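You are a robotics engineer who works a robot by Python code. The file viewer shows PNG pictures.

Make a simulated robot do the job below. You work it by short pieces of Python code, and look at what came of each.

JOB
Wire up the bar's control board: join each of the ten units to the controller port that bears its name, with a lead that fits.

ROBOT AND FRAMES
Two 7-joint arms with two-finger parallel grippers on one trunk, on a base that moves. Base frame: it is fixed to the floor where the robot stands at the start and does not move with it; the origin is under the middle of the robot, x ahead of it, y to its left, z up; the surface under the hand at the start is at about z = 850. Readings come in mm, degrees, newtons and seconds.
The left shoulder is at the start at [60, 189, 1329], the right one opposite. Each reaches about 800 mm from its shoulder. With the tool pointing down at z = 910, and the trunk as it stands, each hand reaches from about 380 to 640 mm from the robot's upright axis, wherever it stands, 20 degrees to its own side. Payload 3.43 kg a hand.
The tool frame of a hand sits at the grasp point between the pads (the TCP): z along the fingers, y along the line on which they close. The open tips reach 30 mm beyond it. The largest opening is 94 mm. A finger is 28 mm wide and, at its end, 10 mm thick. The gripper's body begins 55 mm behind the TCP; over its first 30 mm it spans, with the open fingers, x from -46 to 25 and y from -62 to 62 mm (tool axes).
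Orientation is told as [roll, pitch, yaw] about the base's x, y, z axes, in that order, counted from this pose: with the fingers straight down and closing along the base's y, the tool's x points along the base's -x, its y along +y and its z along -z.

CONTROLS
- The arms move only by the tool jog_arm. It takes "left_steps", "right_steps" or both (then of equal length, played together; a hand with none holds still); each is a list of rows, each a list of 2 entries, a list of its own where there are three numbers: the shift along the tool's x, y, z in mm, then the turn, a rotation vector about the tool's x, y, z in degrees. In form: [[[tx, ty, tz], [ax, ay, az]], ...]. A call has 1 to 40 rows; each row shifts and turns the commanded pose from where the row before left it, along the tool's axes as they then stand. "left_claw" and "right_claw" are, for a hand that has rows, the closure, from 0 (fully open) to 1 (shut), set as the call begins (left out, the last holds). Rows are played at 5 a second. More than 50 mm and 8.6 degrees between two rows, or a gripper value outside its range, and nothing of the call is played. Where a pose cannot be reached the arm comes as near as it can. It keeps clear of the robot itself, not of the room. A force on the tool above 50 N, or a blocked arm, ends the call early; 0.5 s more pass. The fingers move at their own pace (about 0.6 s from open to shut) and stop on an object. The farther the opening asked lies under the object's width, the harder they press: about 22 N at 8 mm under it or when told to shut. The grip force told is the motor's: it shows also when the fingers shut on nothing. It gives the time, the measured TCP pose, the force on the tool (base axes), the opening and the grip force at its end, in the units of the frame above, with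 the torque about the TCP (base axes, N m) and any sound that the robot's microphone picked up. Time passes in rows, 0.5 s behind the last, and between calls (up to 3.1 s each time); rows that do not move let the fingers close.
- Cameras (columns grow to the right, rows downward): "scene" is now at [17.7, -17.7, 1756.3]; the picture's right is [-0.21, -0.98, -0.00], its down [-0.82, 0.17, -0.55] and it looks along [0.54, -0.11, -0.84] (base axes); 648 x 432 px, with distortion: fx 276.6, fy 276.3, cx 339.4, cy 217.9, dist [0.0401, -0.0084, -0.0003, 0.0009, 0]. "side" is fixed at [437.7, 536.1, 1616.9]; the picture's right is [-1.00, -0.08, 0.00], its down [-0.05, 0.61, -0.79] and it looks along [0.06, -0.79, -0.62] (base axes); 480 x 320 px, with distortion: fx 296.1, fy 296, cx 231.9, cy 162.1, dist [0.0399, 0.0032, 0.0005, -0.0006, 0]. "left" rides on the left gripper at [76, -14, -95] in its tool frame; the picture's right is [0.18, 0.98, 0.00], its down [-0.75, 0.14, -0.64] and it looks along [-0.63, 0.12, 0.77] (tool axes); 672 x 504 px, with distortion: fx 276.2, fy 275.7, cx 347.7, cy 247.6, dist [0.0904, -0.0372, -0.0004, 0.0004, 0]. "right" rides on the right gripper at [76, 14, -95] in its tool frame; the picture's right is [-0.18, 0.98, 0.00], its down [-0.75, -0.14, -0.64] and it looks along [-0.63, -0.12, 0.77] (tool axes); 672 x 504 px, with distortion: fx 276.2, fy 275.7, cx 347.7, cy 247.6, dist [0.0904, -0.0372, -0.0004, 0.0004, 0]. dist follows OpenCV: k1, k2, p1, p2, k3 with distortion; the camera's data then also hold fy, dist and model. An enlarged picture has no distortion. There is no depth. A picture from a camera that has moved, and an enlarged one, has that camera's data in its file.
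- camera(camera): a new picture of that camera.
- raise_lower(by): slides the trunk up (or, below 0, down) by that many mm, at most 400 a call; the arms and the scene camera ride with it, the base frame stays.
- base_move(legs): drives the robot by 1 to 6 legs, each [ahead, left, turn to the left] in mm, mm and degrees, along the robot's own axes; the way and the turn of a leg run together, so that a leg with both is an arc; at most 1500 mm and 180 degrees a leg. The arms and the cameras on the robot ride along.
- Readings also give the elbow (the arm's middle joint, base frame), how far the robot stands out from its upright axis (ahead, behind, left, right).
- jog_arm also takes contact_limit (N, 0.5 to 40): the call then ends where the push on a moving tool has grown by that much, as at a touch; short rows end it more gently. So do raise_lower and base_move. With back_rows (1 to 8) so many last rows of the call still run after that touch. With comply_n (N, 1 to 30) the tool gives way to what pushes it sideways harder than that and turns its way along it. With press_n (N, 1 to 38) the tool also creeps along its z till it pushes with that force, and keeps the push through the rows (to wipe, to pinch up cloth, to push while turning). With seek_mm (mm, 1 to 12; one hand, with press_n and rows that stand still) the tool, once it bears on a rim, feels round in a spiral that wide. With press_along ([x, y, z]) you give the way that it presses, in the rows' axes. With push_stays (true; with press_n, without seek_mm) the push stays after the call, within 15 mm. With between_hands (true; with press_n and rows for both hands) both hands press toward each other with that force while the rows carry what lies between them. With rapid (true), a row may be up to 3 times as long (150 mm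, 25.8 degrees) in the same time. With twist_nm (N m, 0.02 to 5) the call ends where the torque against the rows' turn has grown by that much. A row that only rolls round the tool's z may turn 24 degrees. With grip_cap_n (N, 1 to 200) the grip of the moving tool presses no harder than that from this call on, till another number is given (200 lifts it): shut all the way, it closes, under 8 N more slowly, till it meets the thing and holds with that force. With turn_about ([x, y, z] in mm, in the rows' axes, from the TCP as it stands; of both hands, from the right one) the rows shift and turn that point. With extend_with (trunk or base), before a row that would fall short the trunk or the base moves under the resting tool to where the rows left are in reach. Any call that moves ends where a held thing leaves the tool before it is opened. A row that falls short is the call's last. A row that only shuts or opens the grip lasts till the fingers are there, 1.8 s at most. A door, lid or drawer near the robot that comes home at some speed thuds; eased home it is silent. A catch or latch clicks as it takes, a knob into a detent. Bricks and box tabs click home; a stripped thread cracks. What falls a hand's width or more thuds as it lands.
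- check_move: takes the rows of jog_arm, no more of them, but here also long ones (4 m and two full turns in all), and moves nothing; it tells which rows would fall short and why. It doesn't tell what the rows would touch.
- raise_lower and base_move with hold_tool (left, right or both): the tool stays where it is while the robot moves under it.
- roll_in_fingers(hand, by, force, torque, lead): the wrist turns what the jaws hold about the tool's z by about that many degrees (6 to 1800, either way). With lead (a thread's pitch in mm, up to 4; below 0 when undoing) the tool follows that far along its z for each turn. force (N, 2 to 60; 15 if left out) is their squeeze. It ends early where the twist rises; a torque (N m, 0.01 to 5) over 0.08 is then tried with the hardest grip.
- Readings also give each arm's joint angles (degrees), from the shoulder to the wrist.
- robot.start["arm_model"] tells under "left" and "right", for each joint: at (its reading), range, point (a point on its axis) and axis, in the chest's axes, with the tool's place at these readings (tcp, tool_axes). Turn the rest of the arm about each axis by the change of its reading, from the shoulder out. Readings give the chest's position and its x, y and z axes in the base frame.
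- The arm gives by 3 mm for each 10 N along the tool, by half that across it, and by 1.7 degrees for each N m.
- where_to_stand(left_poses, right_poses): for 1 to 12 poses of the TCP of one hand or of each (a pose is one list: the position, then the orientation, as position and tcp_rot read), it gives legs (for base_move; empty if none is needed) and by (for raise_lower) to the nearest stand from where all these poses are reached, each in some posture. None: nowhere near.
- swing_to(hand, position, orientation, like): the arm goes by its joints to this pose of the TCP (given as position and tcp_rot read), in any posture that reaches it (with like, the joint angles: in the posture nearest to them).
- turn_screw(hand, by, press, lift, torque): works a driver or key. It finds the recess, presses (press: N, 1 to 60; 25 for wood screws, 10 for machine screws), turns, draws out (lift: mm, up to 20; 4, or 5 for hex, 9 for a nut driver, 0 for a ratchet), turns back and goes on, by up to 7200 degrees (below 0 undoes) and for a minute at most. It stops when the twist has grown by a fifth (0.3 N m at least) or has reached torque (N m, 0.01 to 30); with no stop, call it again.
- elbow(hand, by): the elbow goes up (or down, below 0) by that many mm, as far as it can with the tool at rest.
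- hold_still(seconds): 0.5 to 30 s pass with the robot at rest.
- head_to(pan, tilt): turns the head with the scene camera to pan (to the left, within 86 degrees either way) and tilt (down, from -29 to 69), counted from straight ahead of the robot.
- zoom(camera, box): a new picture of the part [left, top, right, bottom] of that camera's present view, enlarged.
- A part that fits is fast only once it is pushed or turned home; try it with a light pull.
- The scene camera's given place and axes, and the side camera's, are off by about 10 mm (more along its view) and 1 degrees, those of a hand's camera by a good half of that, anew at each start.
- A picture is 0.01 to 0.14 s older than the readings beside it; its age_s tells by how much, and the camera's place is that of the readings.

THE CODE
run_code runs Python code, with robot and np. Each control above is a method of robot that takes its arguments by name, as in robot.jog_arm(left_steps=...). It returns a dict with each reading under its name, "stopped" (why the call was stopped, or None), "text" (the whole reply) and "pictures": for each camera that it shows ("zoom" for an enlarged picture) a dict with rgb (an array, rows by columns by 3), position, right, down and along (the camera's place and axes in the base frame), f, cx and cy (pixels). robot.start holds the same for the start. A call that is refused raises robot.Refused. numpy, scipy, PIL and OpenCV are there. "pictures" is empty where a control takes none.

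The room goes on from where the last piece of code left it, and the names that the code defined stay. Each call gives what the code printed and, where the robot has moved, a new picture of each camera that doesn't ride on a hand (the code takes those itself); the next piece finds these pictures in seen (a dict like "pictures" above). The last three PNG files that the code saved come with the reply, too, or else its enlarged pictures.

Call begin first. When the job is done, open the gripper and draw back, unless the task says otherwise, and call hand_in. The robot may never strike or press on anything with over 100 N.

Request:
begin()

```text
The code runs in /workdir/runs/start0.
t: 0.0
left_position: [284.9, -28.6, 1306.7]
left_tcp_rot: [0.1, 0.1, 0.1]
left_force: [0.1, -0.1, -0.5]
left_torque: [0.01, -0.02, 0.01]
left_width: 94.0
left_grasp_force: 0.1
left_joint angles: [-43.9, 9.3, -5.3, 121.5, 0.0, 54.5, 43.9]
left_elbow: [109.9, 138.4, 1643.5]
right_position: [265.0, -317.0, 1276.9]
right_tcp_rot: [0.0, 0.1, 0.0]
right_force: [-0.4, 0.0, 0.6]
right_torque: [0.02, -0.01, -0.02]
right_width: 94.1
right_grasp_force: 0.0
right_joint angles: [32.1, -8.2, 11.1, 130.2, 0.0, 46.8, -32.1]
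right_elbow: [74.5, -202.2, 1645.2]
trunk travel left (down, up): [-901.0, 89.0]
robot x, y, heading: [3.0, 1.6, 0.2]
stands out: [338.0, 230.0, 281.0, 380.0]
chest position: [1.0, -1.0, 1329.1]
chest axes: [[1.0, 0.0, -0.0004], [0.0, 1.0, 0.0008], [0.0004, -0.0008, 1.0]]
head pan, tilt: [-12.0, 56.7]
at 0 s; pictures: scene, side
```

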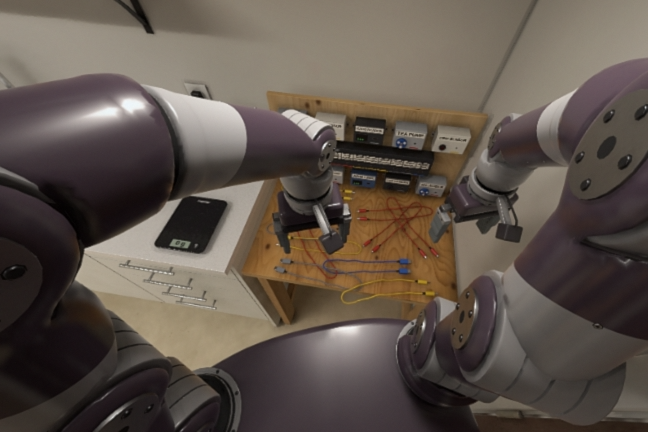

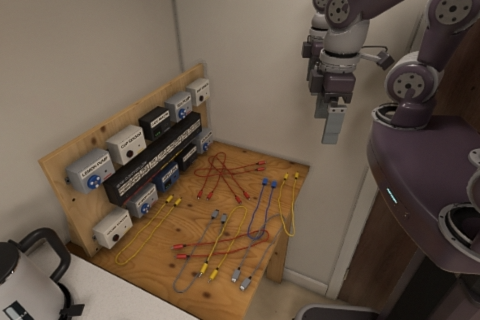

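```python
from PIL import Image
import cv2, json
def save(p,name):
    Image.fromarray(p['rgb'] if isinstance(p,dict) else p).save(name)
print(robot.start.keys())
print(robot.start['arm_model'])
r=robot.zoom(camera='side',box=[40,60,220,260]); save(r['pictures']['zoom'],'a.png'); print(r['text'])
r=robot.zoom(camera='side',box=[100,130,320,320]); save(r['pictures']['zoom'],'b.png')
r=robot.zoom(camera='scene',box=[310,100,490,220]); save(r['pictures']['zoom'],'c.png')
print({k:v for k,v in r['pictures']['zoom'].items() if k!='rgb'}, r['pictures']['zoom']['rgb'].shape)
```

```text
dict_keys(['stopped', 'text', 't', 'left_position', 'left_tcp_rot', 'left_force', 'left_torque', 'left_width', 'left_grasp_force', 'left_joint angles', 'left_elbow', 'right_position', 'right_tcp_rot', 'right_force', 'right_torque', 'right_width', 'right_grasp_force', 'right_joint angles', 'right_elbow', 'trunk travel left (down, up)', 'robot x, y, heading', 'stands out', 'chest position', 'chest axes', 'head pan, tilt', 'pictures', 'arm_model'])
{'left': {'at': [-43.94, 9.31, -5.31, 121.47, 0.0, 54.54, 43.93], 'range': [[-129.0, 129.0], [-18.0, 155.0], [-26.0, 95.0], [2.0, 147.0], [-164.0, 164.0], [-115.0, 55.0], [-172.0, 172.0]], 'point': [[59.5, 189.8, -99.7], [59.4, 189.8, 0.3], [77.9, 172.1, 157.0], [110.7, 140.6, 313.0], [175.9, 77.7, 291.1], [283.9, -26.4, 184.5], [283.9, -26.4, 114.5]], 'axis': [[-0.0004, 0.0008, 1.0], [0.6939, 0.7201, -0.0002], [0.6939, 0.7201, -0.0002], [0.6939, 0.7201, -0.0002], [-0.5867, 0.5655, 0.5796], [0.6938, 0.7201, -0.0003], [-0.0003, 0.0007, 1.0]], 'slides': [False, False, False, False, False, False, False], 'tcp': [283.9, -26.5, -20.5], 'tool_axes': [[-1.0, 0.0001, -0.0003], [0.0001, 1.0, -0.0007], [0.0003, -0.0007, -1.0]]}, 'right': {'at': [32.06, -8.19, 11.11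, 130.23, -0.01, 46.85, -32.05], 'range': [[-129.0, 129.0], [-18.0, 155.0], [-26.0, 95.0], [2.0, 147.0], [-164.0, 164.0], [-115.0, 55.0], [-172.0, 172.0]], 'point': [[59.5, -187.9, -99.4], [59.4, -187.8, 0.6], [40.2, -175.7, 157.7], [76.3, -198.2, 314.5], [150.0, -244.4, 280.7], [263.7, -315.7, 155.0], [263.8, -315.8, 85.0]], 'axis': [[0.0004, -0.0008, -1.0], [0.5308, 0.8475, -0.0004], [0.5308, 0.8475, -0.0004], [0.5308, 0.8475, -0.0004], [0.6186, -0.3878, -0.6833], [0.5307, 0.8475, -0.0005], [0.0005, -0.0009, -1.0]], 'slides': [False, False, False, False, False, False, False], 'tcp': [263.8, -315.9, -50.0], 'tool_axes': [[-1.0, 0.0, -0.0005], [0.0, 1.0, -0.0009], [0.0005, -0.0009, -1.0]]}}
1.61 times; it has an f, cx and cy of its own
{'position': array([  17.7,  -17.7, 1756.3]), 'right': array([-2.078e-01, -9.782e-01, -7.000e-04]), 'down': array([-0.8174,  0.174 , -0.5492]), 'along': array([ 0.5373, -0.1136, -0.8357]), 'f': 1006.3, 'cx': 106.8, 'cy': 427.4, 'age_s': 0.046} (436, 648, 3)
at 0 s; pictures: a.png, b.png, c.png
```

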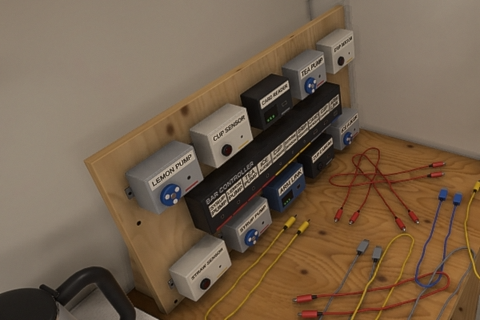

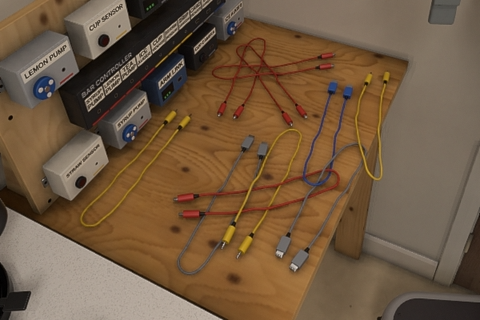

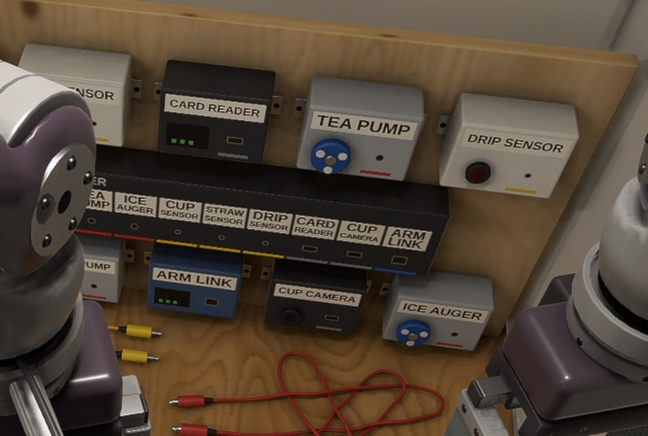

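```python
from scipy.spatial.transform import Rotation as Rot
np.set_printoptions(precision=2,suppress=True,linewidth=150)
R0=np.diag([-1.,1,-1])
def rpy2R(rpy): return Rot.from_euler('xyz',rpy,degrees=True).as_matrix()@R0
def R2rpy(R): return Rot.from_matrix(R@R0).as_euler('xyz',degrees=True)
for c in ['left','right']:
    r=robot.camera(camera=c); p=r['pictures'][c]; save(p,c+'.png'); print({k:v for k,v in p.items() if k!='rgb'}); print(r.keys())
print(r['text'])
```

```text
{'position': array([ 210.6,  -42.5, 1402.2]), 'right': array([-0.18,  0.98,  0.  ]), 'down': array([0.75, 0.14, 0.64]), 'along': array([ 0.63,  0.12, -0.77]), 'f': 276.2, 'cx': 347.7, 'cy': 247.6, 'fy': 275.7, 'dist': array([ 0.09, -0.04, -0.  ,  0.  ,  0.  ]), 'model': 'radial', 'age_s': 0.046}
dict_keys(['stopped', 'text', 'taken', 'pictures'])
{'position': array([ 187.8, -303.1, 1371.8]), 'right': array([ 0.18,  0.98, -0.  ]), 'down': array([ 0.75, -0.14,  0.64]), 'along': array([ 0.63, -0.12, -0.77]), 'f': 276.2, 'cx': 347.7, 'cy': 247.6, 'fy': 275.7, 'dist': array([ 0.09, -0.04, -0.  ,  0.  ,  0.  ]), 'model': 'radial', 'age_s': 0.02}
dict_keys(['stopped', 'text', 'taken', 'pictures'])
taken
at 0 s; pictures: left.png, right.png
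```

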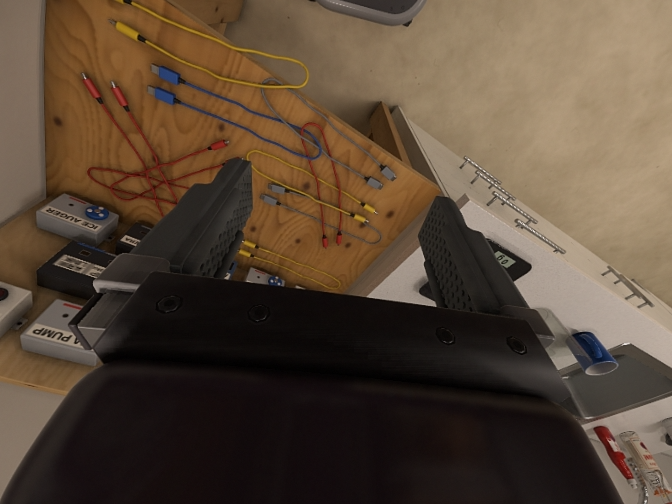

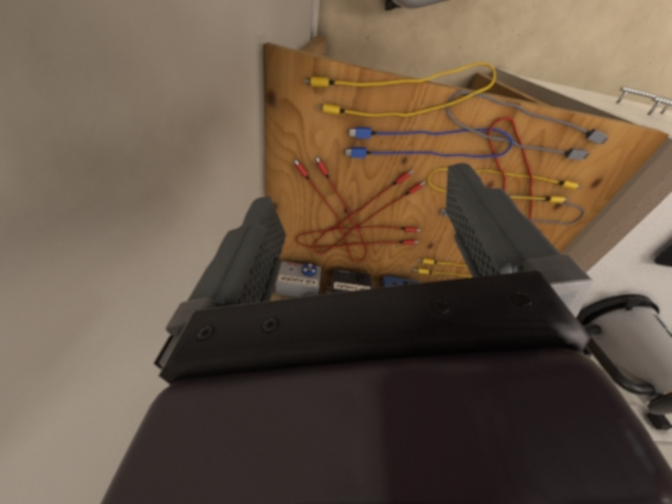

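```python
def camK(p):
    K=np.array([[p['f'],0,p['cx']],[0,p.get('fy',p['f']),p['cy']],[0,0,1.]])
    d=np.array(p.get('dist',np.zeros(5)),float)
    Rc=np.stack([p['right'],p['down'],p['along']],1).astype(float)
    u,s,vt=np.linalg.svd(Rc); Rc=u@vt
    return K,d,Rc,np.array(p['position'],float)
def ray(p,uv):
    K,d,Rc,o=camK(p)
    n=cv2.undistortPointsIter(np.array([[uv]],float),K,d,None,None,(3,100,1e-9))[0,0]
    v=Rc@np.array([n[0],n[1],1]); return o,v/np.linalg.norm(v)
def onz(p,uv,z):
    o,v=ray(p,uv); return o+v*(z-o[2])/v[2]
def onplane(p,uv,P0,n):
    o,v=ray(p,uv); return o+v*((P0-o)@n)/(v@n)
def proj(p,X):
    K,d,Rc,o=camK(p); X=np.atleast_2d(np.array(X,float))
    Xc=(X-o)@Rc
    return cv2.projectPoints(Xc,np.zeros(3),np.zeros(3),K,d)[0][:,0]
def tri(obs):
    A=np.zeros((3,3));b=np.zeros(3);rs=[]
    for p,uv in obs:
        o,v=ray(p,uv);M=np.eye(3)-np.outer(v,v);A+=M;b+=M@o;rs.append((o,M))
    X=np.linalg.solve(A,b); return X,np.array([np.linalg.norm(M@(X-o)) for o,M in rs])
sc=robot.start['pictures']['scene']; sd=robot.start['pictures']['side']
for uv in [(242,275),(458,305),(455,225),(455,205)]: print(uv,onz(sc,uv,850))
print('board top L',tri([(sc,(267,92)),(sd,(38,160))]))
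print('board top R',tri([(sc,(487,115)),(sd,(205,62))]))
zs=robot.zoom(camera='side',box=[40,60,220,260])['pictures']['zoom']
zc=robot.zoom(camera='scene',box=[310,100,490,220])['pictures']['zoom']
print('drip sensor knob',tri([(zc,(477,173)),(zs,(341,61))]))
print('tea pump knob',tri([(zc,(330,160)),(zs,(311,85))]))
print('ice knob',tri([(zc,(412,335)),(zs,(347,139))]))
save(zs,'a.png')
```

```text
(242, 275) [440.19 235.41 850.  ]
(458, 305) [ 192.54 -444.1   850.  ]
(455, 225) [ 476.44 -566.57  850.  ]
(455, 205) [ 564.44 -607.22  850.  ]
board top L (array([ 913.16,   40.01, 1207.  ]), array([0.82, 0.82]))
board top R (array([ 638.18, -607.26, 1211.95]), array([2.39, 2.39]))
drip sensor knob (array([ 640.29, -500.13, 1107.21]), array([0.8, 0.8]))
tea pump knob (array([ 684.84, -372.4 , 1109.12]), array([1.88, 1.88]))
ice knob (array([ 635.89, -496.57,  878.86]), array([3.99, 3.99]))
at 0 s; pictures: a.png
```

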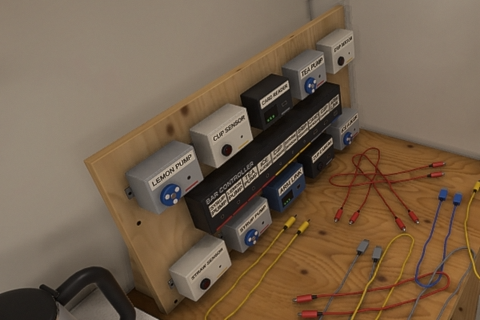

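```python
print('bench FL corner',tri([(sc,(242,275)),(sd,(238,320))]))
print('bench FR corner',tri([(sc,(458,305)),(sd,(309,165))]))
print('yellow plug',tri([(sc,(430,294)),(sd,(297,175))]))
print('blue plug',tri([(sc,(405,271)),(sd,(274,183))]))
r=robot.head_to(pan=-75,tilt=60); p1=robot.camera(camera='scene')['pictures']['scene']; save(p1,'a.png')
r=robot.head_to(pan=70,tilt=60); p2=robot.camera(camera='scene')['pictures']['scene']; save(p2,'b.png')
r=robot.head_to(pan=-20,tilt=50); print(r['text'])
save(robot.zoom(camera='side',box=[240,0,480,320])['pictures']['zoom'],'c.png')
```

```text
bench FL corner (array([437.17, 217.98, 887.83]), array([15.56, 15.56]))
bench FR corner (array([ 195.53, -446.74,  849.02]), array([3.27, 3.27]))
yellow plug (array([ 249.17, -374.1 ,  850.37]), array([5.91, 5.91]))
blue plug (array([ 341.99, -320.64,  849.52]), array([4.97, 4.97]))
t: 6.5
left_position: [284.7, -28.6, 1306.6]
left_tcp_rot: [0.2, 0.2, 0.1]
left_force: [-0.7, -0.9, -0.8]
left_torque: [-0.01, -0.01, 0.02]
left_width: 94.0
left_grasp_force: 0.0
left_joint angles: [-44.0, 9.3, -5.3, 121.5, 0.0, 54.6, 44.0]
left_elbow: [109.9, 138.4, 1643.5]
right_position: [264.8, -316.8, 1277.2]
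right_tcp_rot: [0.1, 0.1, 0.0]
right_force: [-0.4, 0.1, 0.3]
right_torque: [0.0, 0.01, 0.02]
right_width: 94.1
right_grasp_force: 0.0
right_joint angles: [32.1, -8.2, 11.1, 130.2, 0.0, 46.9, -32.1]
right_elbow: [74.5, -202.2, 1645.2]
trunk travel left (down, up): [-901.0, 89.0]
robot x, y, heading: [3.0, 1.6, 0.2]
stands out: [338.0, 230.0, 281.0, 380.0]
chest position: [1.0, -1.0, 1329.1]
chest axes: [[1.0, 0.0, -0.0004], [0.0, 1.0, 0.0008], [0.0004, -0.0008, 1.0]]
head pan, tilt: [-19.9, 49.9]
at 6 s; pictures: scene, side, a.png, b.png, c.png
```

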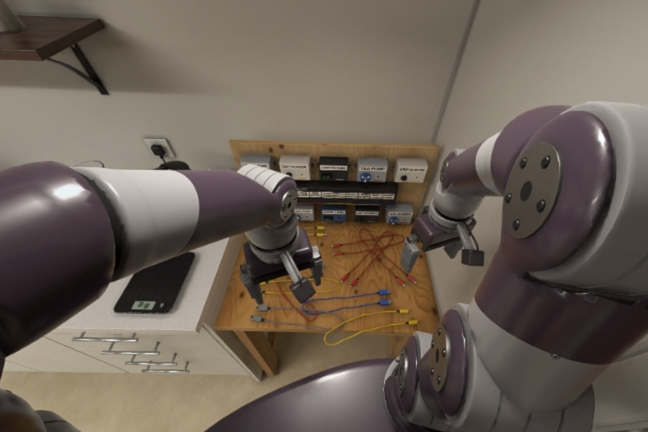

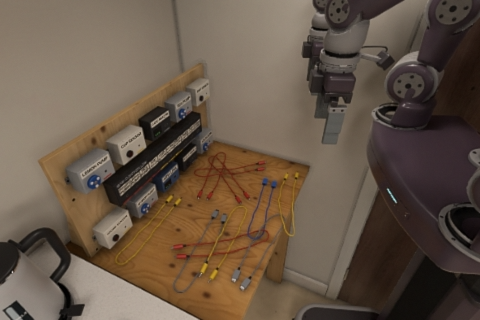

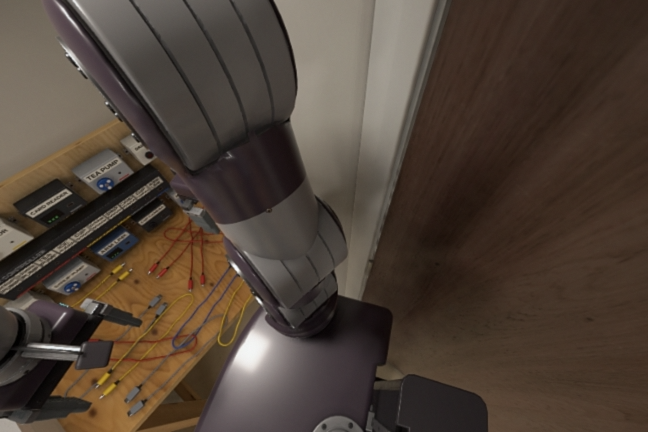

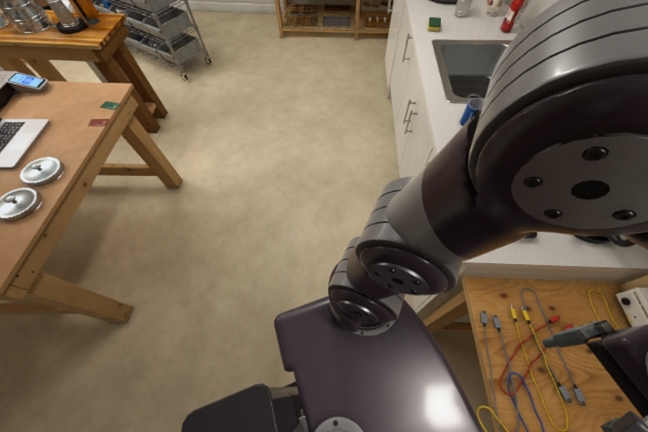

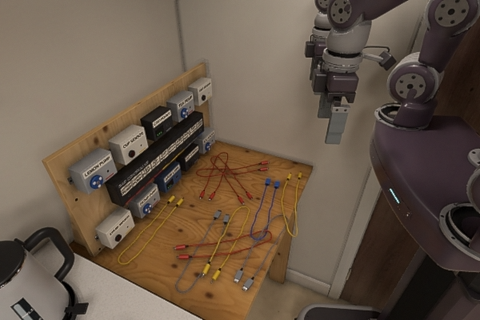

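```python
S={}
def upd(r):
    for k,v in r.items():
        if k not in('pictures',): S[k]=v
    return r
def state(): return upd(robot.hold_still(seconds=0.5))
def pose(h): return np.array(S[h+'_position'],float), rpy2R(S[h+'_tcp_rot'])
YAW=-22.0
def setyaw(y):
    global YAW,B
    YAW=y; B=Rot.from_euler('z',y,degrees=True).as_matrix()
setyaw(-22.0)
def W(u,v=None,z=None):
    x=np.array(u,float) if v is None else np.array([u,v,z],float)
    return B@x
def U(X): return np.asarray(X,float)@B
def toolR(theta,psi=0,roll=0):
    # theta: tilt from vertical toward heading psi (psi relative to board normal)
    return Rot.from_euler('z',YAW+psi,degrees=True).as_matrix()@Rot.from_euler('x',roll,degrees=True).as_matrix()@Rot.from_euler('y',-theta,degrees=True).as_matrix()@R0
def rows_to(p0,Ra,p1,Rb,step=40,astep=7,n=None):
    rv=Rot.from_matrix(Ra.T@Rb).as_rotvec()
    if n is None: n=int(max(1,np.ceil(np.linalg.norm(p1-p0)/step),np.ceil(np.degrees(np.linalg.norm(rv))/astep)))
    rows=[];R=Ra.copy();dR=Rot.from_rotvec(rv/n).as_matrix()
    for i in range(n):
        rows.append([(R.T@((p1-p0)/n)).tolist(),np.degrees(rv/n).tolist()]);R=R@dR
    return rows
def brief(h):
    p,R=pose(h)
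    return f"{h} uvz={U(p)} rpy={np.array(S[h+'_tcp_rot'])} F={U(S[h+'_force'])} w={S[h+'_width']} g={S[h+'_grasp_force']} q={np.array(S[h+'_joint angles']).round(0)} stop={S['stopped']}"
def jog(h,rows,claw=None,**kw):
    a={h+'_steps':rows}
    if claw is not None: a[h+'_claw']=float(claw)
    a.update(kw)
    r=upd(robot.jog_arm(**a))
    ex=[l for l in r['text'].split('\n') if not any(l.startswith(s) for s in ('t:','left_','right_','trunk travel','robot x','stands out','chest ','head pan'))]
    if ex: print('  >>',' | '.join(ex))
    return r
def move(h,p1=None,Rb=None,step=40,astep=7,claw=None,quiet=False,**kw):
    p0,Ra=pose(h)
    if p1 is None:p1=p0
    if Rb is None:Rb=Ra
    rows=rows_to(p0,Ra,np.array(p1,float),Rb,step,astep)
    for i in range(0,len(rows),40):
        r=jog(h,rows[i:i+40],claw,**kw)
        if r['stopped']: break
    p,R=pose(h)
    e=np.linalg.norm(p-p1); ea=np.degrees(np.linalg.norm(Rot.from_matrix(R.T@Rb).as_rotvec()))
    if not quiet or e>3 or ea>1.5 or r['stopped']: print(brief(h),f'err {e:.1f}mm {ea:.1f}deg')
    return r
def check(h,p1,Rb):
    p0,Ra=pose(h); rows=rows_to(p0,Ra,np.array(p1,float),Rb)
    return robot.check_move(**{h+'_steps':rows})
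def pic(c): return robot.camera(camera=c)['pictures'][c]
def zoom(c,box): return robot.zoom(camera=c,box=[int(round(x)) for x in box])['pictures']['zoom']
state()
print(check('left',[330,170,1230],R0)['text'])
print(check('right',[330,-170,1230],R0)['text'])
move('left',[330,170,1230],R0)
move('right',[330,-170,1230],R0)
print(S['text'])
```

```text
every row is in reach
every row is in reach
  >> left joints allow a turn about the tool's z of: [170.0, -170.0]
left uvz=[ 243.49  282.27 1230.2 ] rpy=[0.1 0.2 0.1] F=[ 0.34 -0.3   0.8 ] w=94.0 g=0.0 q=[ -4.   8.   4. 133.  -0.  36.   4.] stop=None err 1.6mm 0.2deg
  >> right joints allow a turn about the tool's z of: [170.0, -170.0]
right uvz=[ 371.46  -35.54 1232.2 ] rpy=[0.  0.2 0. ] F=[-0.19 -0.07  0.2 ] w=94.1 g=0.1 q=[ -3.   0.  16. 126.   0.  38.   3.] stop=None err 3.2mm 0.2deg
t: 11.1
left_position: [332.0, 170.9, 1230.1]
left_tcp_rot: [0.1, 0.2, 0.1]
left_force: [-0.4, -0.1, -0.1]
left_torque: [-0.01, -0.01, 0.0]
left_width: 94.0
left_grasp_force: 0.1
left_joint angles: [-3.9, 7.5, 3.8, 133.2, -0.1, 35.5, 4.0]
left_elbow: [145.1, 183.2, 1632.4]
right_position: [331.1, -172.1, 1232.2]
right_tcp_rot: [0.0, 0.2, 0.0]
right_force: [-0.2, 0.0, 0.2]
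right_torque: [-0.01, -0.02, -0.01]
right_width: 94.1
right_grasp_force: 0.1
right_joint angles: [-3.4, 0.1, 16.0, 126.4, 0.0, 37.6, 3.4]
right_elbow: [137.8, -182.8, 1631.2]
right joints allow a turn about the tool's z of: [170.0, -170.0]
trunk travel left (down, up): [-901.0, 89.0]
robot x, y, heading: [3.0, 1.6, 0.2]
stands out: [378.0, 230.0, 259.0, 258.0]
chest position: [1.7, 0.2, 1328.5]
chest axes: [[1.0, 0.0, -0.001], [0.0, 1.0, -0.0001], [0.001, 0.0001, 1.0]]
head pan, tilt: [-19.9, 49.9]
at 11 s; pictures: scene, side
```

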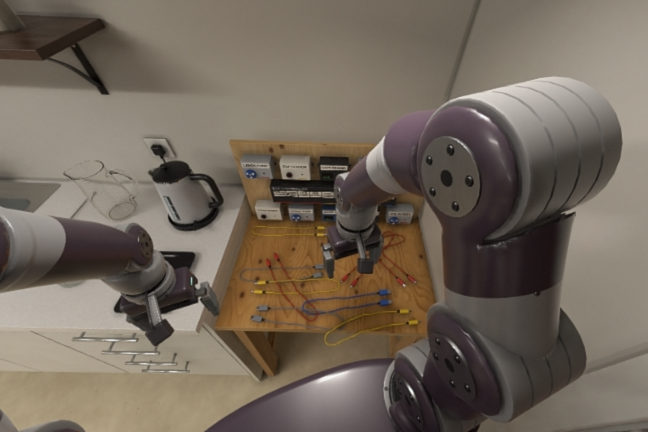

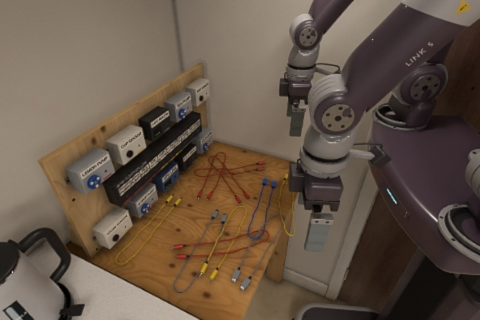

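```python
z1=zoom('side',[275,130,395,260]); save(z1,'a.png')
r=upd(robot.base_move(legs=[[15,40,-22]],contact_limit=15)); print(r['text'])
upd(robot.head_to(pan=0,tilt=52))
sc2=pic('scene')
zA=zoom('scene',[220,130,450,350]); save(zA,'b.png')
```

```text
t: 14.7
left_position: [394.1, 67.0, 1229.9]
left_tcp_rot: [0.1, 0.0, -22.5]
left_force: [-0.5, 0.3, -0.9]
left_torque: [-0.02, -0.01, 0.0]
left_width: 94.0
left_grasp_force: 0.1
left_joint angles: [-3.9, 7.5, 3.8, 133.2, -0.1, 35.5, 4.0]
left_elbow: [227.7, 150.4, 1636.9]
right_position: [260.8, -250.3, 1231.4]
right_tcp_rot: [0.1, 0.1, -22.5]
right_force: [0.5, 0.0, -0.3]
right_torque: [0.01, -0.02, 0.02]
right_width: 94.1
right_grasp_force: 0.0
right_joint angles: [-3.4, 0.1, 16.0, 126.4, 0.1, 37.6, 3.4]
right_elbow: [76.3, -185.3, 1631.8]
trunk travel left (down, up): [-901.0, 89.0]
robot x, y, heading: [21.5, 33.7, -22.8]
stands out: [377.0, 259.0, 258.0, 258.0]
chest position: [23.2, 37.5, 1327.4]
chest axes: [[0.9236, -0.3834, -0.0008], [0.3834, 0.9236, 0.0002], [0.0006, -0.0005, 1.0]]
head pan, tilt: [-19.9, 49.9]
at 16 s; pictures: scene, side, a.png, b.png
```

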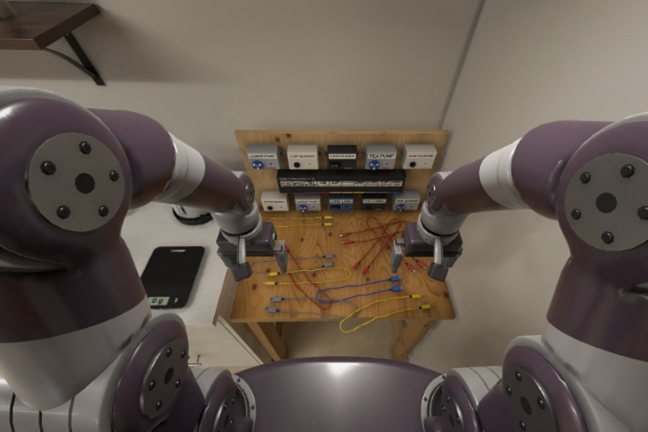

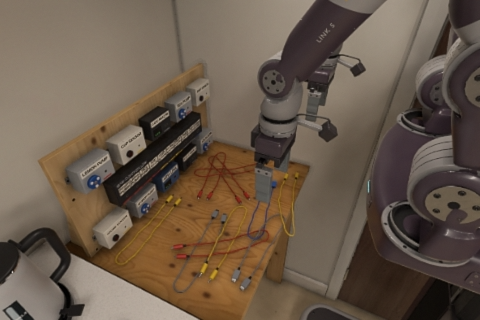

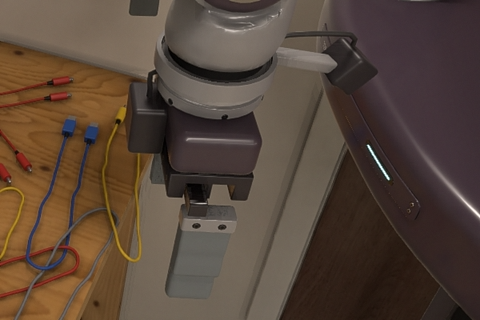

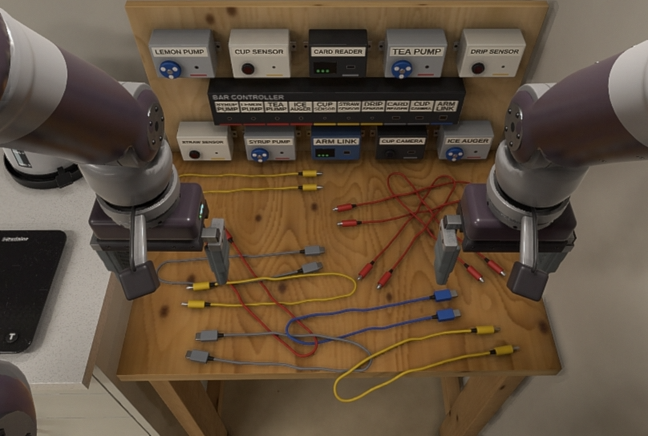

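```python
setyaw(-22.5)
print(check('left',W(600,200,1070),toolR(60))['text'])
move('left',W(600,200,1070),toolR(60))
p=pic('left'); save(p,'a.png'); print(S['text'])
```

```text
left hand would fall short: row 6, 9 (row 6: joint 2, 3 at its end (1 is at the shoulder); short by 9.0 mm and 2.0 degrees; another posture of the arm reaches the last pose; with extend_with the robot looks for a place from which the rows are in reach)
  >> left hand out of reach, approached as far as the arm can: row 6 (row 6: joint 2, 3 at its end (1 is at the shoulder); short by 10.0 mm and 2.0 degrees) | left joints allow a turn about the tool's z of: [340.0, -100.0]
left uvz=[ 503.55  205.33 1129.3 ] rpy=[  0.2 -37.6 -22.5] F=[ 0.73  0.84 -0.1 ] w=94.0 g=0.1 q=[ -5. -17.  94.  65. -75.   4.  80.] stop=None err 113.3mm 22.4deg
t: 18.2
left_position: [543.8, -3.0, 1129.3]
left_tcp_rot: [0.2, -37.6, -22.5]
left_force: [1.0, 0.5, -0.1]
left_torque: [0.01, -0.01, -0.04]
left_width: 94.0
left_grasp_force: 0.1
left_joint angles: [-5.1, -17.1, 93.5, 65.0, -75.4, 3.6, 79.5]
left_elbow: [251.2, 134.7, 1480.7]
left hand out of reach, approached as far as the arm can: row 6 (row 6: joint 2, 3 at its end (1 is at the shoulder); short by 10.0 mm and 2.0 degrees)
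right_position: [261.3, -250.1, 1231.4]
right_tcp_rot: [0.0, 0.1, -22.5]
right_force: [0.1, 0.3, -0.2]
right_torque: [-0.01, 0.03, 0.0]
right_width: 94.1
right_grasp_force: 0.1
right_joint angles: [-3.4, 2.9, 10.2, 129.4, 0.1, 37.5, 3.4]
right_elbow: [79.5, -186.0, 1628.2]
left joints allow a turn about the tool's z of: [340.0, -100.0]
trunk travel left (down, up): [-901.0, 89.0]
robot x, y, heading: [21.5, 33.6, -22.8]
stands out: [527.0, 259.0, 260.0, 258.0]
chest position: [23.6, 37.5, 1324.1]
chest axes: [[0.9238, -0.3829, -0.001], [0.3829, 0.9238, 0.0], [0.001, -0.0004, 1.0]]
head pan, tilt: [0.0, 52.1]
at 18 s; pictures: scene, side, a.png
```

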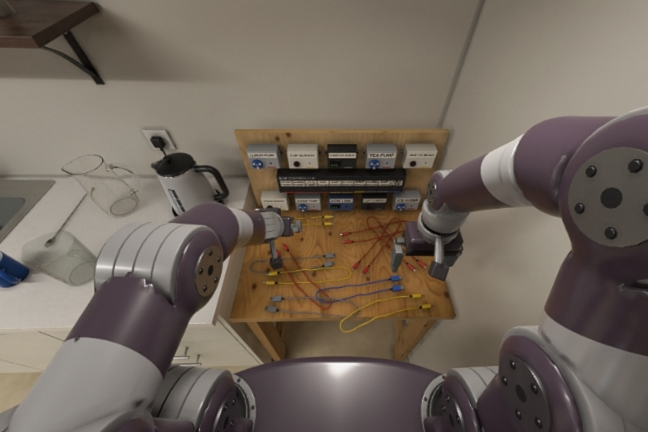

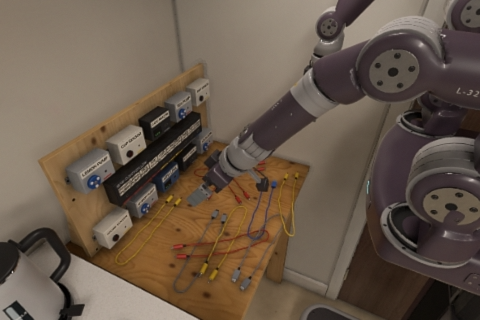

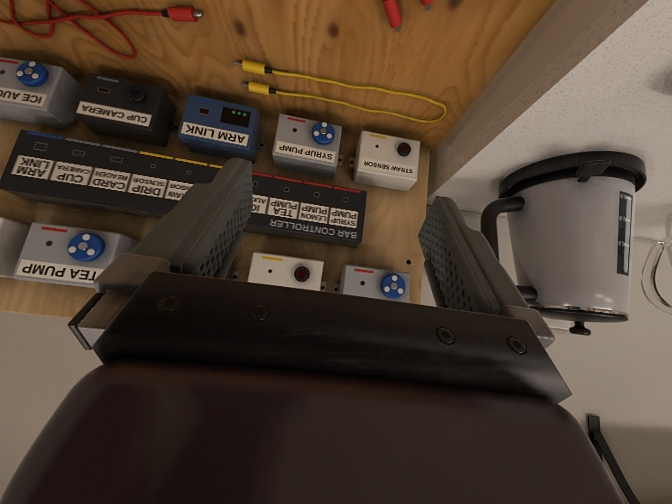

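```python
from scipy.optimize import least_squares
AM=robot.start['arm_model']
def chest(): return np.array(S['chest position'],float), np.array(S['chest axes'],float).T
def fk(h,q,ch=None,pts=False):
    m=AM[h];R=np.eye(3);t=np.zeros(3);P=[]
    for i in range(7):
        a=np.array(m['axis'][i]);a=a/np.linalg.norm(a);p=np.array(m['point'][i])
        P.append(R@p+t)
        Ri=Rot.from_rotvec(a*np.radians(q[i]-m['at'][i])).as_matrix()
        t=t+R@(p-Ri@p);R=R@Ri
    c,C=ch or chest()
    pos=C@(R@np.array(m['tcp'])+t)+c; Rt=C@R@np.array(m['tool_axes']).T
    if pts: return pos,Rt,[C@x+c for x in P]
    return pos,Rt
for h in ['left','right']:
    p,R=fk(h,S[h+'_joint angles']); p2,R2=pose(h); print(p-p2,np.degrees(Rot.from_matrix(R.T@R2).as_rotvec()))
def ik(h,p,R,q0=None,ch=None,wq=0.02):
    q0=np.array(S[h+'_joint angles'] if q0 is None else q0,float); rg=np.array(AM[h]['range'])
    def f(q):
        a,b=fk(h,q,ch); return np.r_[a-p,np.degrees(Rot.from_matrix(b.T@R).as_rotvec())*3,wq*(q-q0)]
    s=least_squares(f,np.clip(q0,rg[:,0]+1,rg[:,1]-1),bounds=(rg[:,0],rg[:,1]))
    return s.x,np.linalg.norm(s.fun[:6])
P=np.array(AM['left']['point']); print(np.linalg.norm(np.diff(P,axis=0),axis=1))
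c,C=chest()
for dz,du in [(0,0),(-150,0),(-150,80),(-250,80)]:
    ch=(c+W(du,0,dz),C); print('dz,du',dz,du)
    for (u,v,z,th) in [(745,280,895,30),(745,40,895,30),(745,-200,895,30),(745,200,1010,30),(745,-130,1010,30),(745,280,1130,30),(745,-200,1130,30)]:
        q,e=ik('left',W(u,v,z),toolR(th),[0,30,20,70,0,35,0],ch); print('  ',u,v,z,q.round(0),round(e,1))
def rot180(p): return np.ascontiguousarray(p['rgb'][::-1,::-1])
V1=pic('left')
z=zoom('left',[170,80,430,275]); save(rot180(z),'a.png')
z=zoom('left',[0,50,260,245]); save(rot180(z),'b.png')
print(z['rgb'].shape,z['f'],z['cx'],z['cy'])
```

```text
[ 0.04  1.59 -1.48] [0.12 0.19 0.12]
[ 0.35  3.11 -0.11] [ 0.02  0.07 -0.09]
[100.   158.78 162.49  93.2  184.02  70.  ]
dz,du 0 0
   745 280 895 [  5. 115. -12.  20.   5.  23.  -8.] 30.1
   745 40 895 [-18. 115. -12.  20. -19.  22.  32.] 52.8
   745 -200 895 [-35. 113. -12.  20. -34.  17.  59.] 140.6
   745 200 1010 [-3. 97. -6. 24. -3. 36.  5.] 0.1
   745 -130 1010 [-31. 104. -12.  20. -24.  29.  45.] 77.0
   745 280 1130 [ 5. 72.  4. 36.  4. 38. -7.] 0.0
   745 -200 1130 [-36.  94. -12.  20. -23.  36.  46.] 91.8
dz,du -150 0
   745 280 895 [ 5. 86.  0. 29.  4. 34. -7.] 0.0
   745 40 895 [-18. 100. -12.  20. -13.  41.  26.] 16.0
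   745 -200 895 [-36. 102. -12.  20. -25.  29.  49.] 101.3
   745 200 1010 [-3. 69.  4. 37. -3. 41.  5.] 0.0
   745 -130 1010 [-32.  91. -12.  20. -19.  43.  39.] 61.2
   745 280 1130 [  5.  69. -12.  37.   3.  55.  -6.] 3.8
   745 -200 1130 [-36.  82. -12.  20. -20.  45.  41.] 95.1
dz,du -150 80
   745 280 895 [  5.  55.  29.  55.  12.  12. -17.] 0.0
   745 40 895 [-21.  63.  25.  41. -26.  25.  43.] 0.0
   745 -200 895 [-40. 101. -12.  20. -26.  39.  53.] 52.4
   745 200 1010 [-4. 41. 23. 64. -5. 22.  8.] 0.0
   745 -130 1010 [-36.  88. -12.  22. -20.  55.  43.] 14.2
   745 280 1130 [ 5. 35. 16. 62.  4. 38. -8.] 0.0
   745 -200 1130 [-41.  78. -12.  24. -21.  55.  45.] 51.9
dz,du -250 80
   745 280 895 [  5.  43.  24.  63.   8.  20. -12.] 0.0
   745 40 895 [-21.  51.  21.  51. -21.  31.  37.] 0.0
   745 -200 895 [-41.  92. -12.  20. -23.  49.  49.] 44.5
   745 200 1010 [-4. 35. 17. 63. -4. 34.  6.] 0.0
   745 -130 1010 [-36.  74. -12.  33. -20.  55.  42.] 23.4
   745 280 1130 [ 5. 36.  7. 53.  3. 55. -6.] 0.0
   745 -200 1130 [-41.  68. -12.  28. -21.  55.  43.] 69.7
(506, 672, 3) 736.2 896.9 510.7
at 18 s; pictures: a.png, b.png
```

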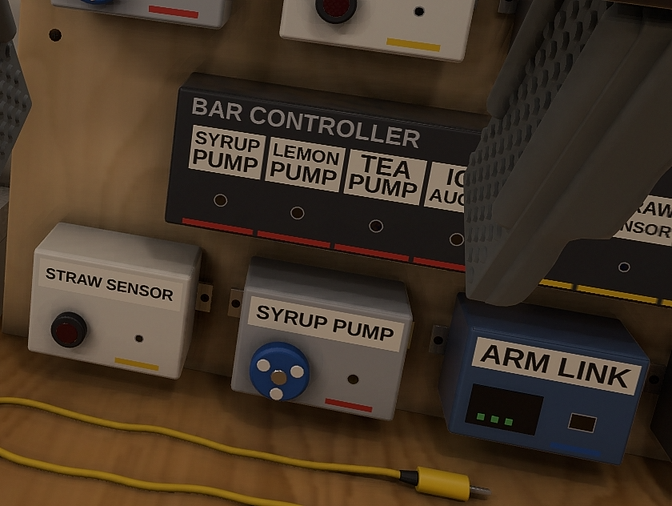

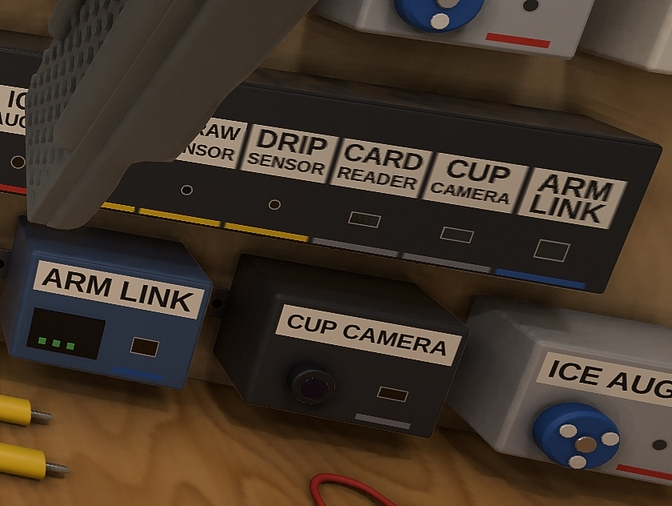

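```python
r=upd(robot.swing_to(hand='left',position=W(330,300,1300).tolist(),orientation=[0,0,YAW],like=[10,5,0,125,0,50,-10])); print(brief('left'))
move('right',W(330,-200,1280),toolR(0))
def mosaic(obs,u0,u1,v0,v1,z,ppm=1.5):
    # top view: image up = +u, image right = -v
    us=np.arange(u1,u0,-1/ppm); vs=np.arange(v1,v0,-1/ppm)
    UU,VV=np.meshgrid(us,vs,indexing='ij'); X=np.stack([UU,VV,np.full_like(UU,z)],-1).reshape(-1,3)@B.T
    out=np.zeros((len(us),len(vs),3),np.float32); wt=np.zeros((len(us),len(vs),1),np.float32)
    for p in obs:
        uv=projf(p,X).reshape(len(us),len(vs),2).astype(np.float32)
        im=cv2.remap(p['rgb'],uv[...,0],uv[...,1],cv2.INTER_CUBIC)
        H,Wd=p['rgb'].shape[:2]
        w=np.clip(np.minimum(np.minimum(uv[...,0],Wd-1-uv[...,0]),np.minimum(uv[...,1],H-1-uv[...,1])),0,30)[...,None]
        out+=im*w; wt+=w
    return (out/np.maximum(wt,1e-6)).astype(np.uint8)
def projf(p,X):
    K,d,Rc,o=camK(p); Xc=(np.atleast_2d(X)-o)@Rc
    x=Xc[:,0]/Xc[:,2];y=Xc[:,1]/Xc[:,2];r2=x*x+y*y
    k=1+d[0]*r2+d[1]*r2*r2+d[4]*r2**3
    xd=x*k+2*d[2]*x*y+d[3]*(r2+2*x*x); yd=y*k+d[2]*(r2+2*y*y)+2*d[3]*x*y
    uv=np.stack([K[0,0]*xd+K[0,2],K[1,1]*yd+K[1,2]],1); uv[Xc[:,2]<=0]=-1e4
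    return uv
SZ=[zoom('scene',[x,y,x+108,y+72]) for x in (225,295,365) for y in (205,245,280)]
M=mosaic(SZ,290,830,-350,410,853,1.6); save(M,'a.png'); print(M.shape)
```

```text
left uvz=[ 329.57  299.52 1299.4 ] rpy=[  0.1   0.  -22.4] F=[-0.87 -0.25  0.  ] w=94.0 g=0.0 q=[ 15. -10.  21. 117.   0.  53. -15.] stop=None
  >> right joints allow a turn about the tool's z of: [180.0, -160.0]
right uvz=[ 329.45 -199.3  1283.9 ] rpy=[  0.1   0.1 -22.5] F=[-0.24 -0.21 -0.1 ] w=94.1 g=0.1 q=[ 12.  -8.  18. 121.   0.  49. -12.] stop=None err 4.0mm 0.1deg
(864, 1216, 3)
at 22 s; pictures: scene, side, a.png
```

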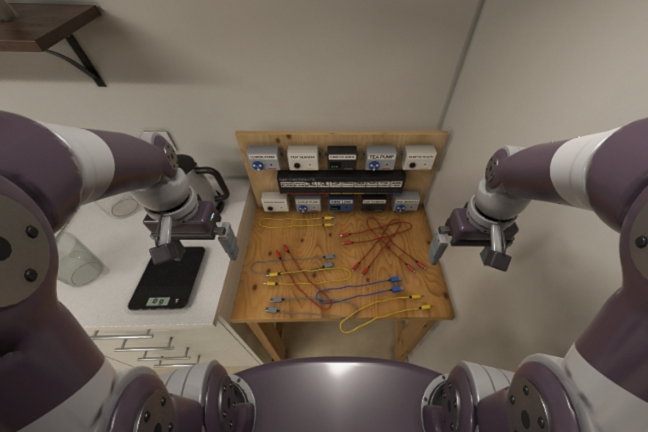

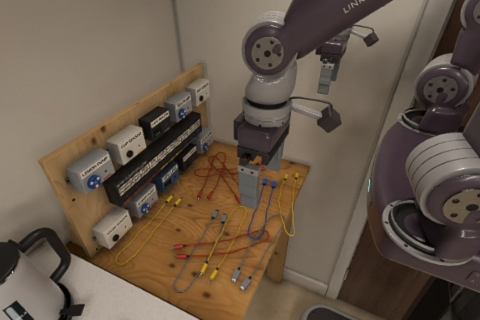

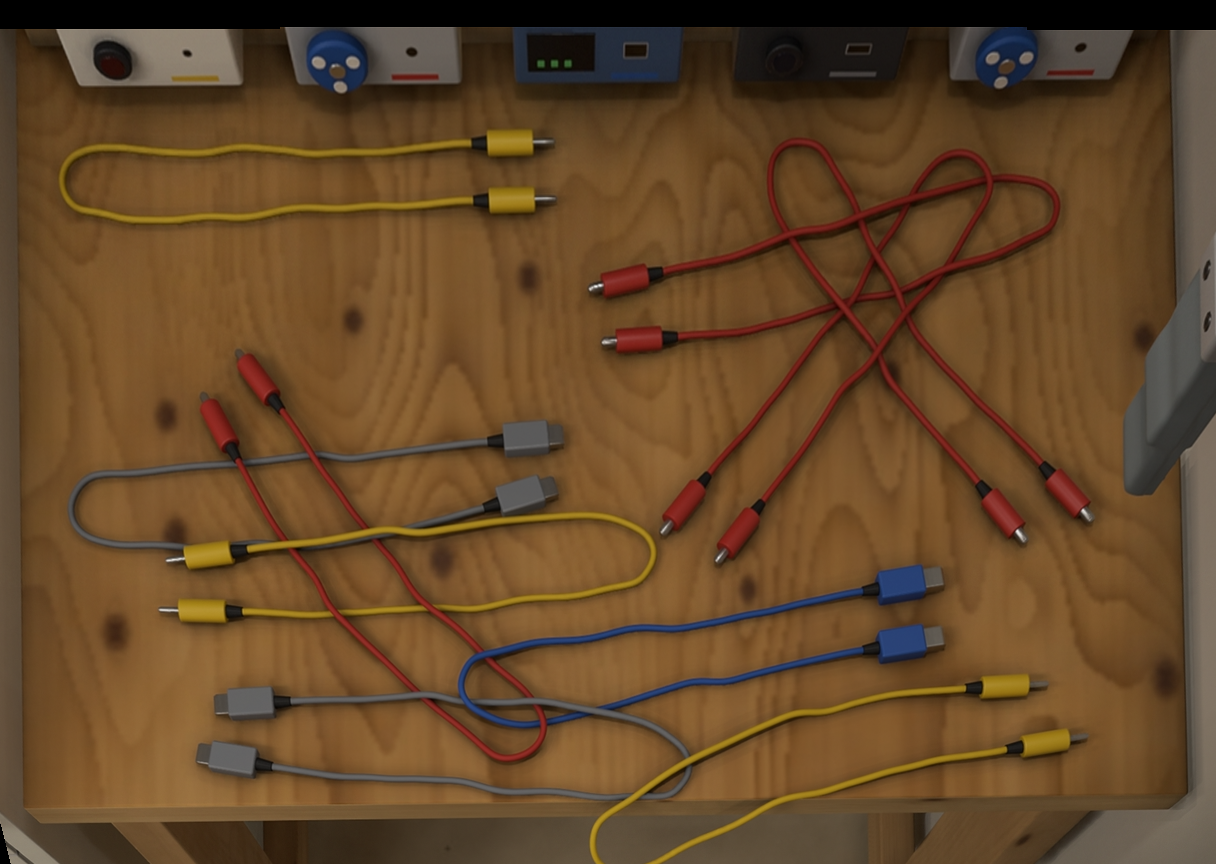

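```python
sc2=pic('scene'); sd=pic('side')
for z in (1229,1200): print('chest front',U(onz(sc2,(340,357),z)))
z=zoom('side',[300,120,480,320]); save(z,'a.png')
c,C=chest(); print(U(c))
for uv in [(367,185),(370,210),(385,240),(420,265)]:
    print(uv,[U(onplane(sd,uv,W(0,v,0),W(0,1,0))) for v in (41,150,250)])
zb=zoom('scene',[240,130,444,266]); save(zb,'b.png')
zs2=zoom('side',[60,75,220,255]); save(zs2,'c.png')
```

```text
chest front [ 139.31   41.97 1229.  ]
chest front [ 145.13   41.92 1200.  ]
[   7.74   43.25 1330.8 ]
(367, 185) [array([ 153.21,   41.  , 1131.28]), array([ 161.27,  150.  , 1216.4 ]), array([ 168.67,  250.  , 1294.51])]
(370, 210) [array([ 126.78,   41.  , 1057.2 ]), array([ 139.48,  150.  , 1155.32]), array([ 151.13,  250.  , 1245.33])]
(385, 240) [array([ 68.09,  41.  , 972.85]), array([  91.08,  150.  , 1085.75]), array([ 112.17,  250.  , 1189.33])]
(420, 265) [array([-26.12,  41.  , 929.  ]), array([  13.39,  150.  , 1049.59]), array([  49.63,  250.  , 1160.22])]
at 22 s; pictures: a.png, b.png, c.png
```

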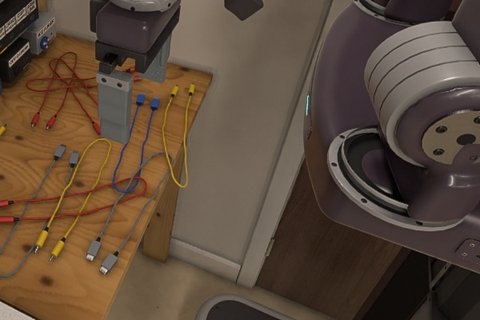

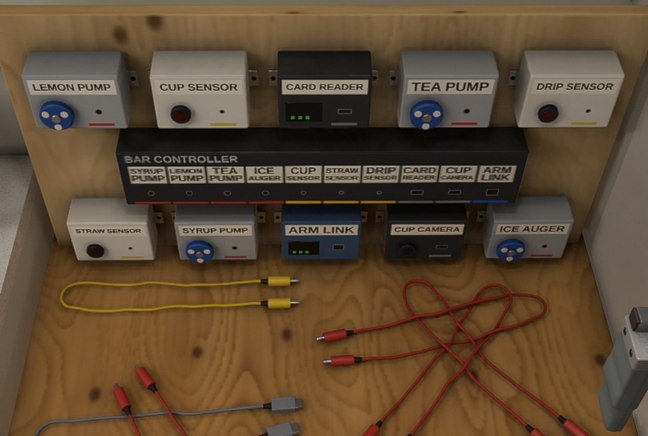

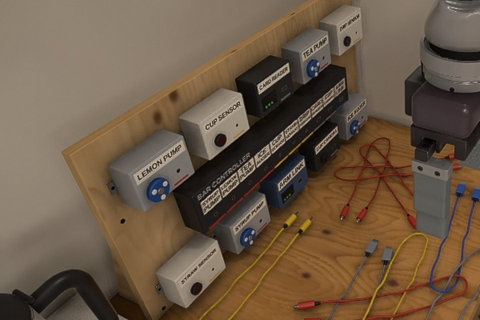

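```python
px={'uLEMON':((101,112),(178,177)),'uCUPS':((222,111),(241,136)),'uTEA':((466,111),(322,63)),'uDRIP':((587,111),(356,39)),'uSTRAW':((129,246),(213,276)),'uSYRUP':((233,246),(260,230))}
for k,(a,b) in px.items():
    X,e=tri([(zb,a),(zs2,b)]); print(k,U(X),e)
r=upd(robot.base_move(legs=[[110,0,0]],contact_limit=15)); print(r['stopped'],r['robot x, y, heading'])
r=upd(robot.raise_lower(by=-130)); print(r['text'])
```

```text
uLEMON [ 774.52  280.12 1107.41] [3.98 3.98]
uCUPS [ 773.42  147.07 1102.84] [9.24 9.24]
uTEA [ 789.12 -125.28 1099.23] [1.63 1.63]
uDRIP [ 791.93 -262.44 1094.77] [3.14 3.14]
uSTRAW [764.75 284.74 889.47] [4.25 4.25]
uSYRUP [773.36 151.83 877.66] [5.3 5.3]
None [118.4, -2.4, -22.8]
t: 27.2
left_position: [521.1, 109.4, 1171.7]
left_tcp_rot: [0.0, -0.2, -22.5]
left_force: [0.7, 1.2, -0.7]
left_torque: [-0.02, 0.01, 0.0]
left_width: 94.0
left_grasp_force: 0.0
left_joint angles: [14.7, -11.9, 22.6, 115.0, 0.1, 54.2, -14.6]
left_elbow: [282.1, 141.3, 1504.3]
right_position: [330.1, -351.2, 1155.2]
right_tcp_rot: [-0.1, 0.0, -22.6]
right_force: [-0.5, 0.6, -0.2]
right_torque: [-0.01, -0.01, 0.03]
right_width: 94.1
right_grasp_force: 0.1
right_joint angles: [11.5, -7.8, 17.4, 120.7, 0.0, 49.7, -11.5]
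right_elbow: [139.2, -225.3, 1507.3]
trunk travel left (down, up): [-773.0, 217.0]
robot x, y, heading: [118.3, -2.4, -22.8]
stands out: [370.0, 258.0, 320.0, 304.0]
chest position: [124.3, -5.5, 1200.5]
chest axes: [[0.9232, -0.3842, -0.0004], [0.3842, 0.9232, 0.0], [0.0003, -0.0001, 1.0]]
head pan, tilt: [0.0, 52.1]
at 27 s; pictures: scene, side
```

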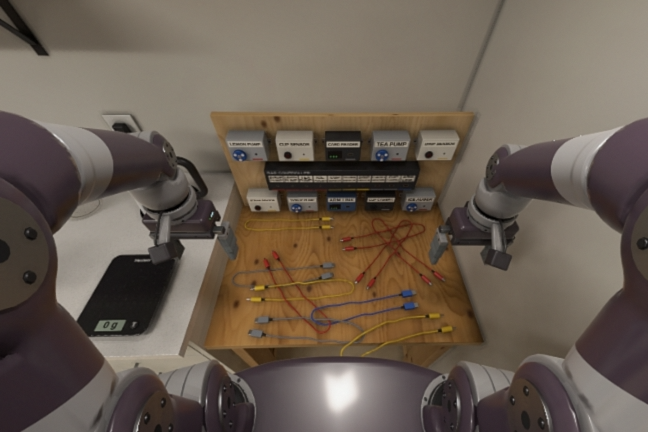

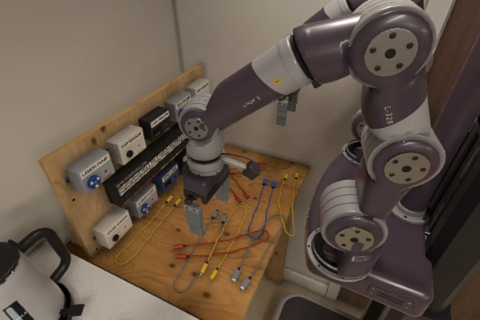

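```python
import time
def go(h,p,R,**kw):
    t=check(h,p,R)['text']
    if 'every row is in reach' not in t:
        print('CHECK:',t); return False
    move(h,p,R,**kw); return True
go('left',W(640,200,1080),toolR(35))
t0=time.time(); p=pic('left'); print(time.time()-t0); save(rot180(p),'a.png')
t0=time.time(); uv=proj(p,W(775,152,880))[0]; z=zoom('left',[uv[0]-56,uv[1]-42,uv[0]+56,uv[1]+42]); print(time.time()-t0); save(rot180(z),'b.png')
print({k:v for k,v in z.items() if k!='rgb'}); print(repr(p['right'].tolist()),p['position'].tolist())
```

```text
  >> left joints allow a turn about the tool's z of: [320.0, -160.0]
left uvz=[ 640.62  198.46 1075.8 ] rpy=[  0.1 -34.7 -22.5] F=[-0.21  0.78 -0.8 ] w=94.0 g=0.1 q=[ -6.   0.  52.  88. -31.   6.  36.] stop=None err 4.5mm 0.3deg
0.8260068893432617
0.635145902633667
{'position': array([ 554.3,  -31.1, 1109.7]), 'right': array([ 0.24,  0.97, -0.1 ]), 'down': array([0.29, 0.03, 0.96]), 'along': array([ 0.93, -0.26, -0.27]), 'f': 1692.0, 'cx': 591.7, 'cy': 1161.5, 'age_s': 0.029}
[0.237, 0.966, -0.1042] [554.3, -31.1, 1109.7]
at 29 s; pictures: scene, side, a.png, b.png
```

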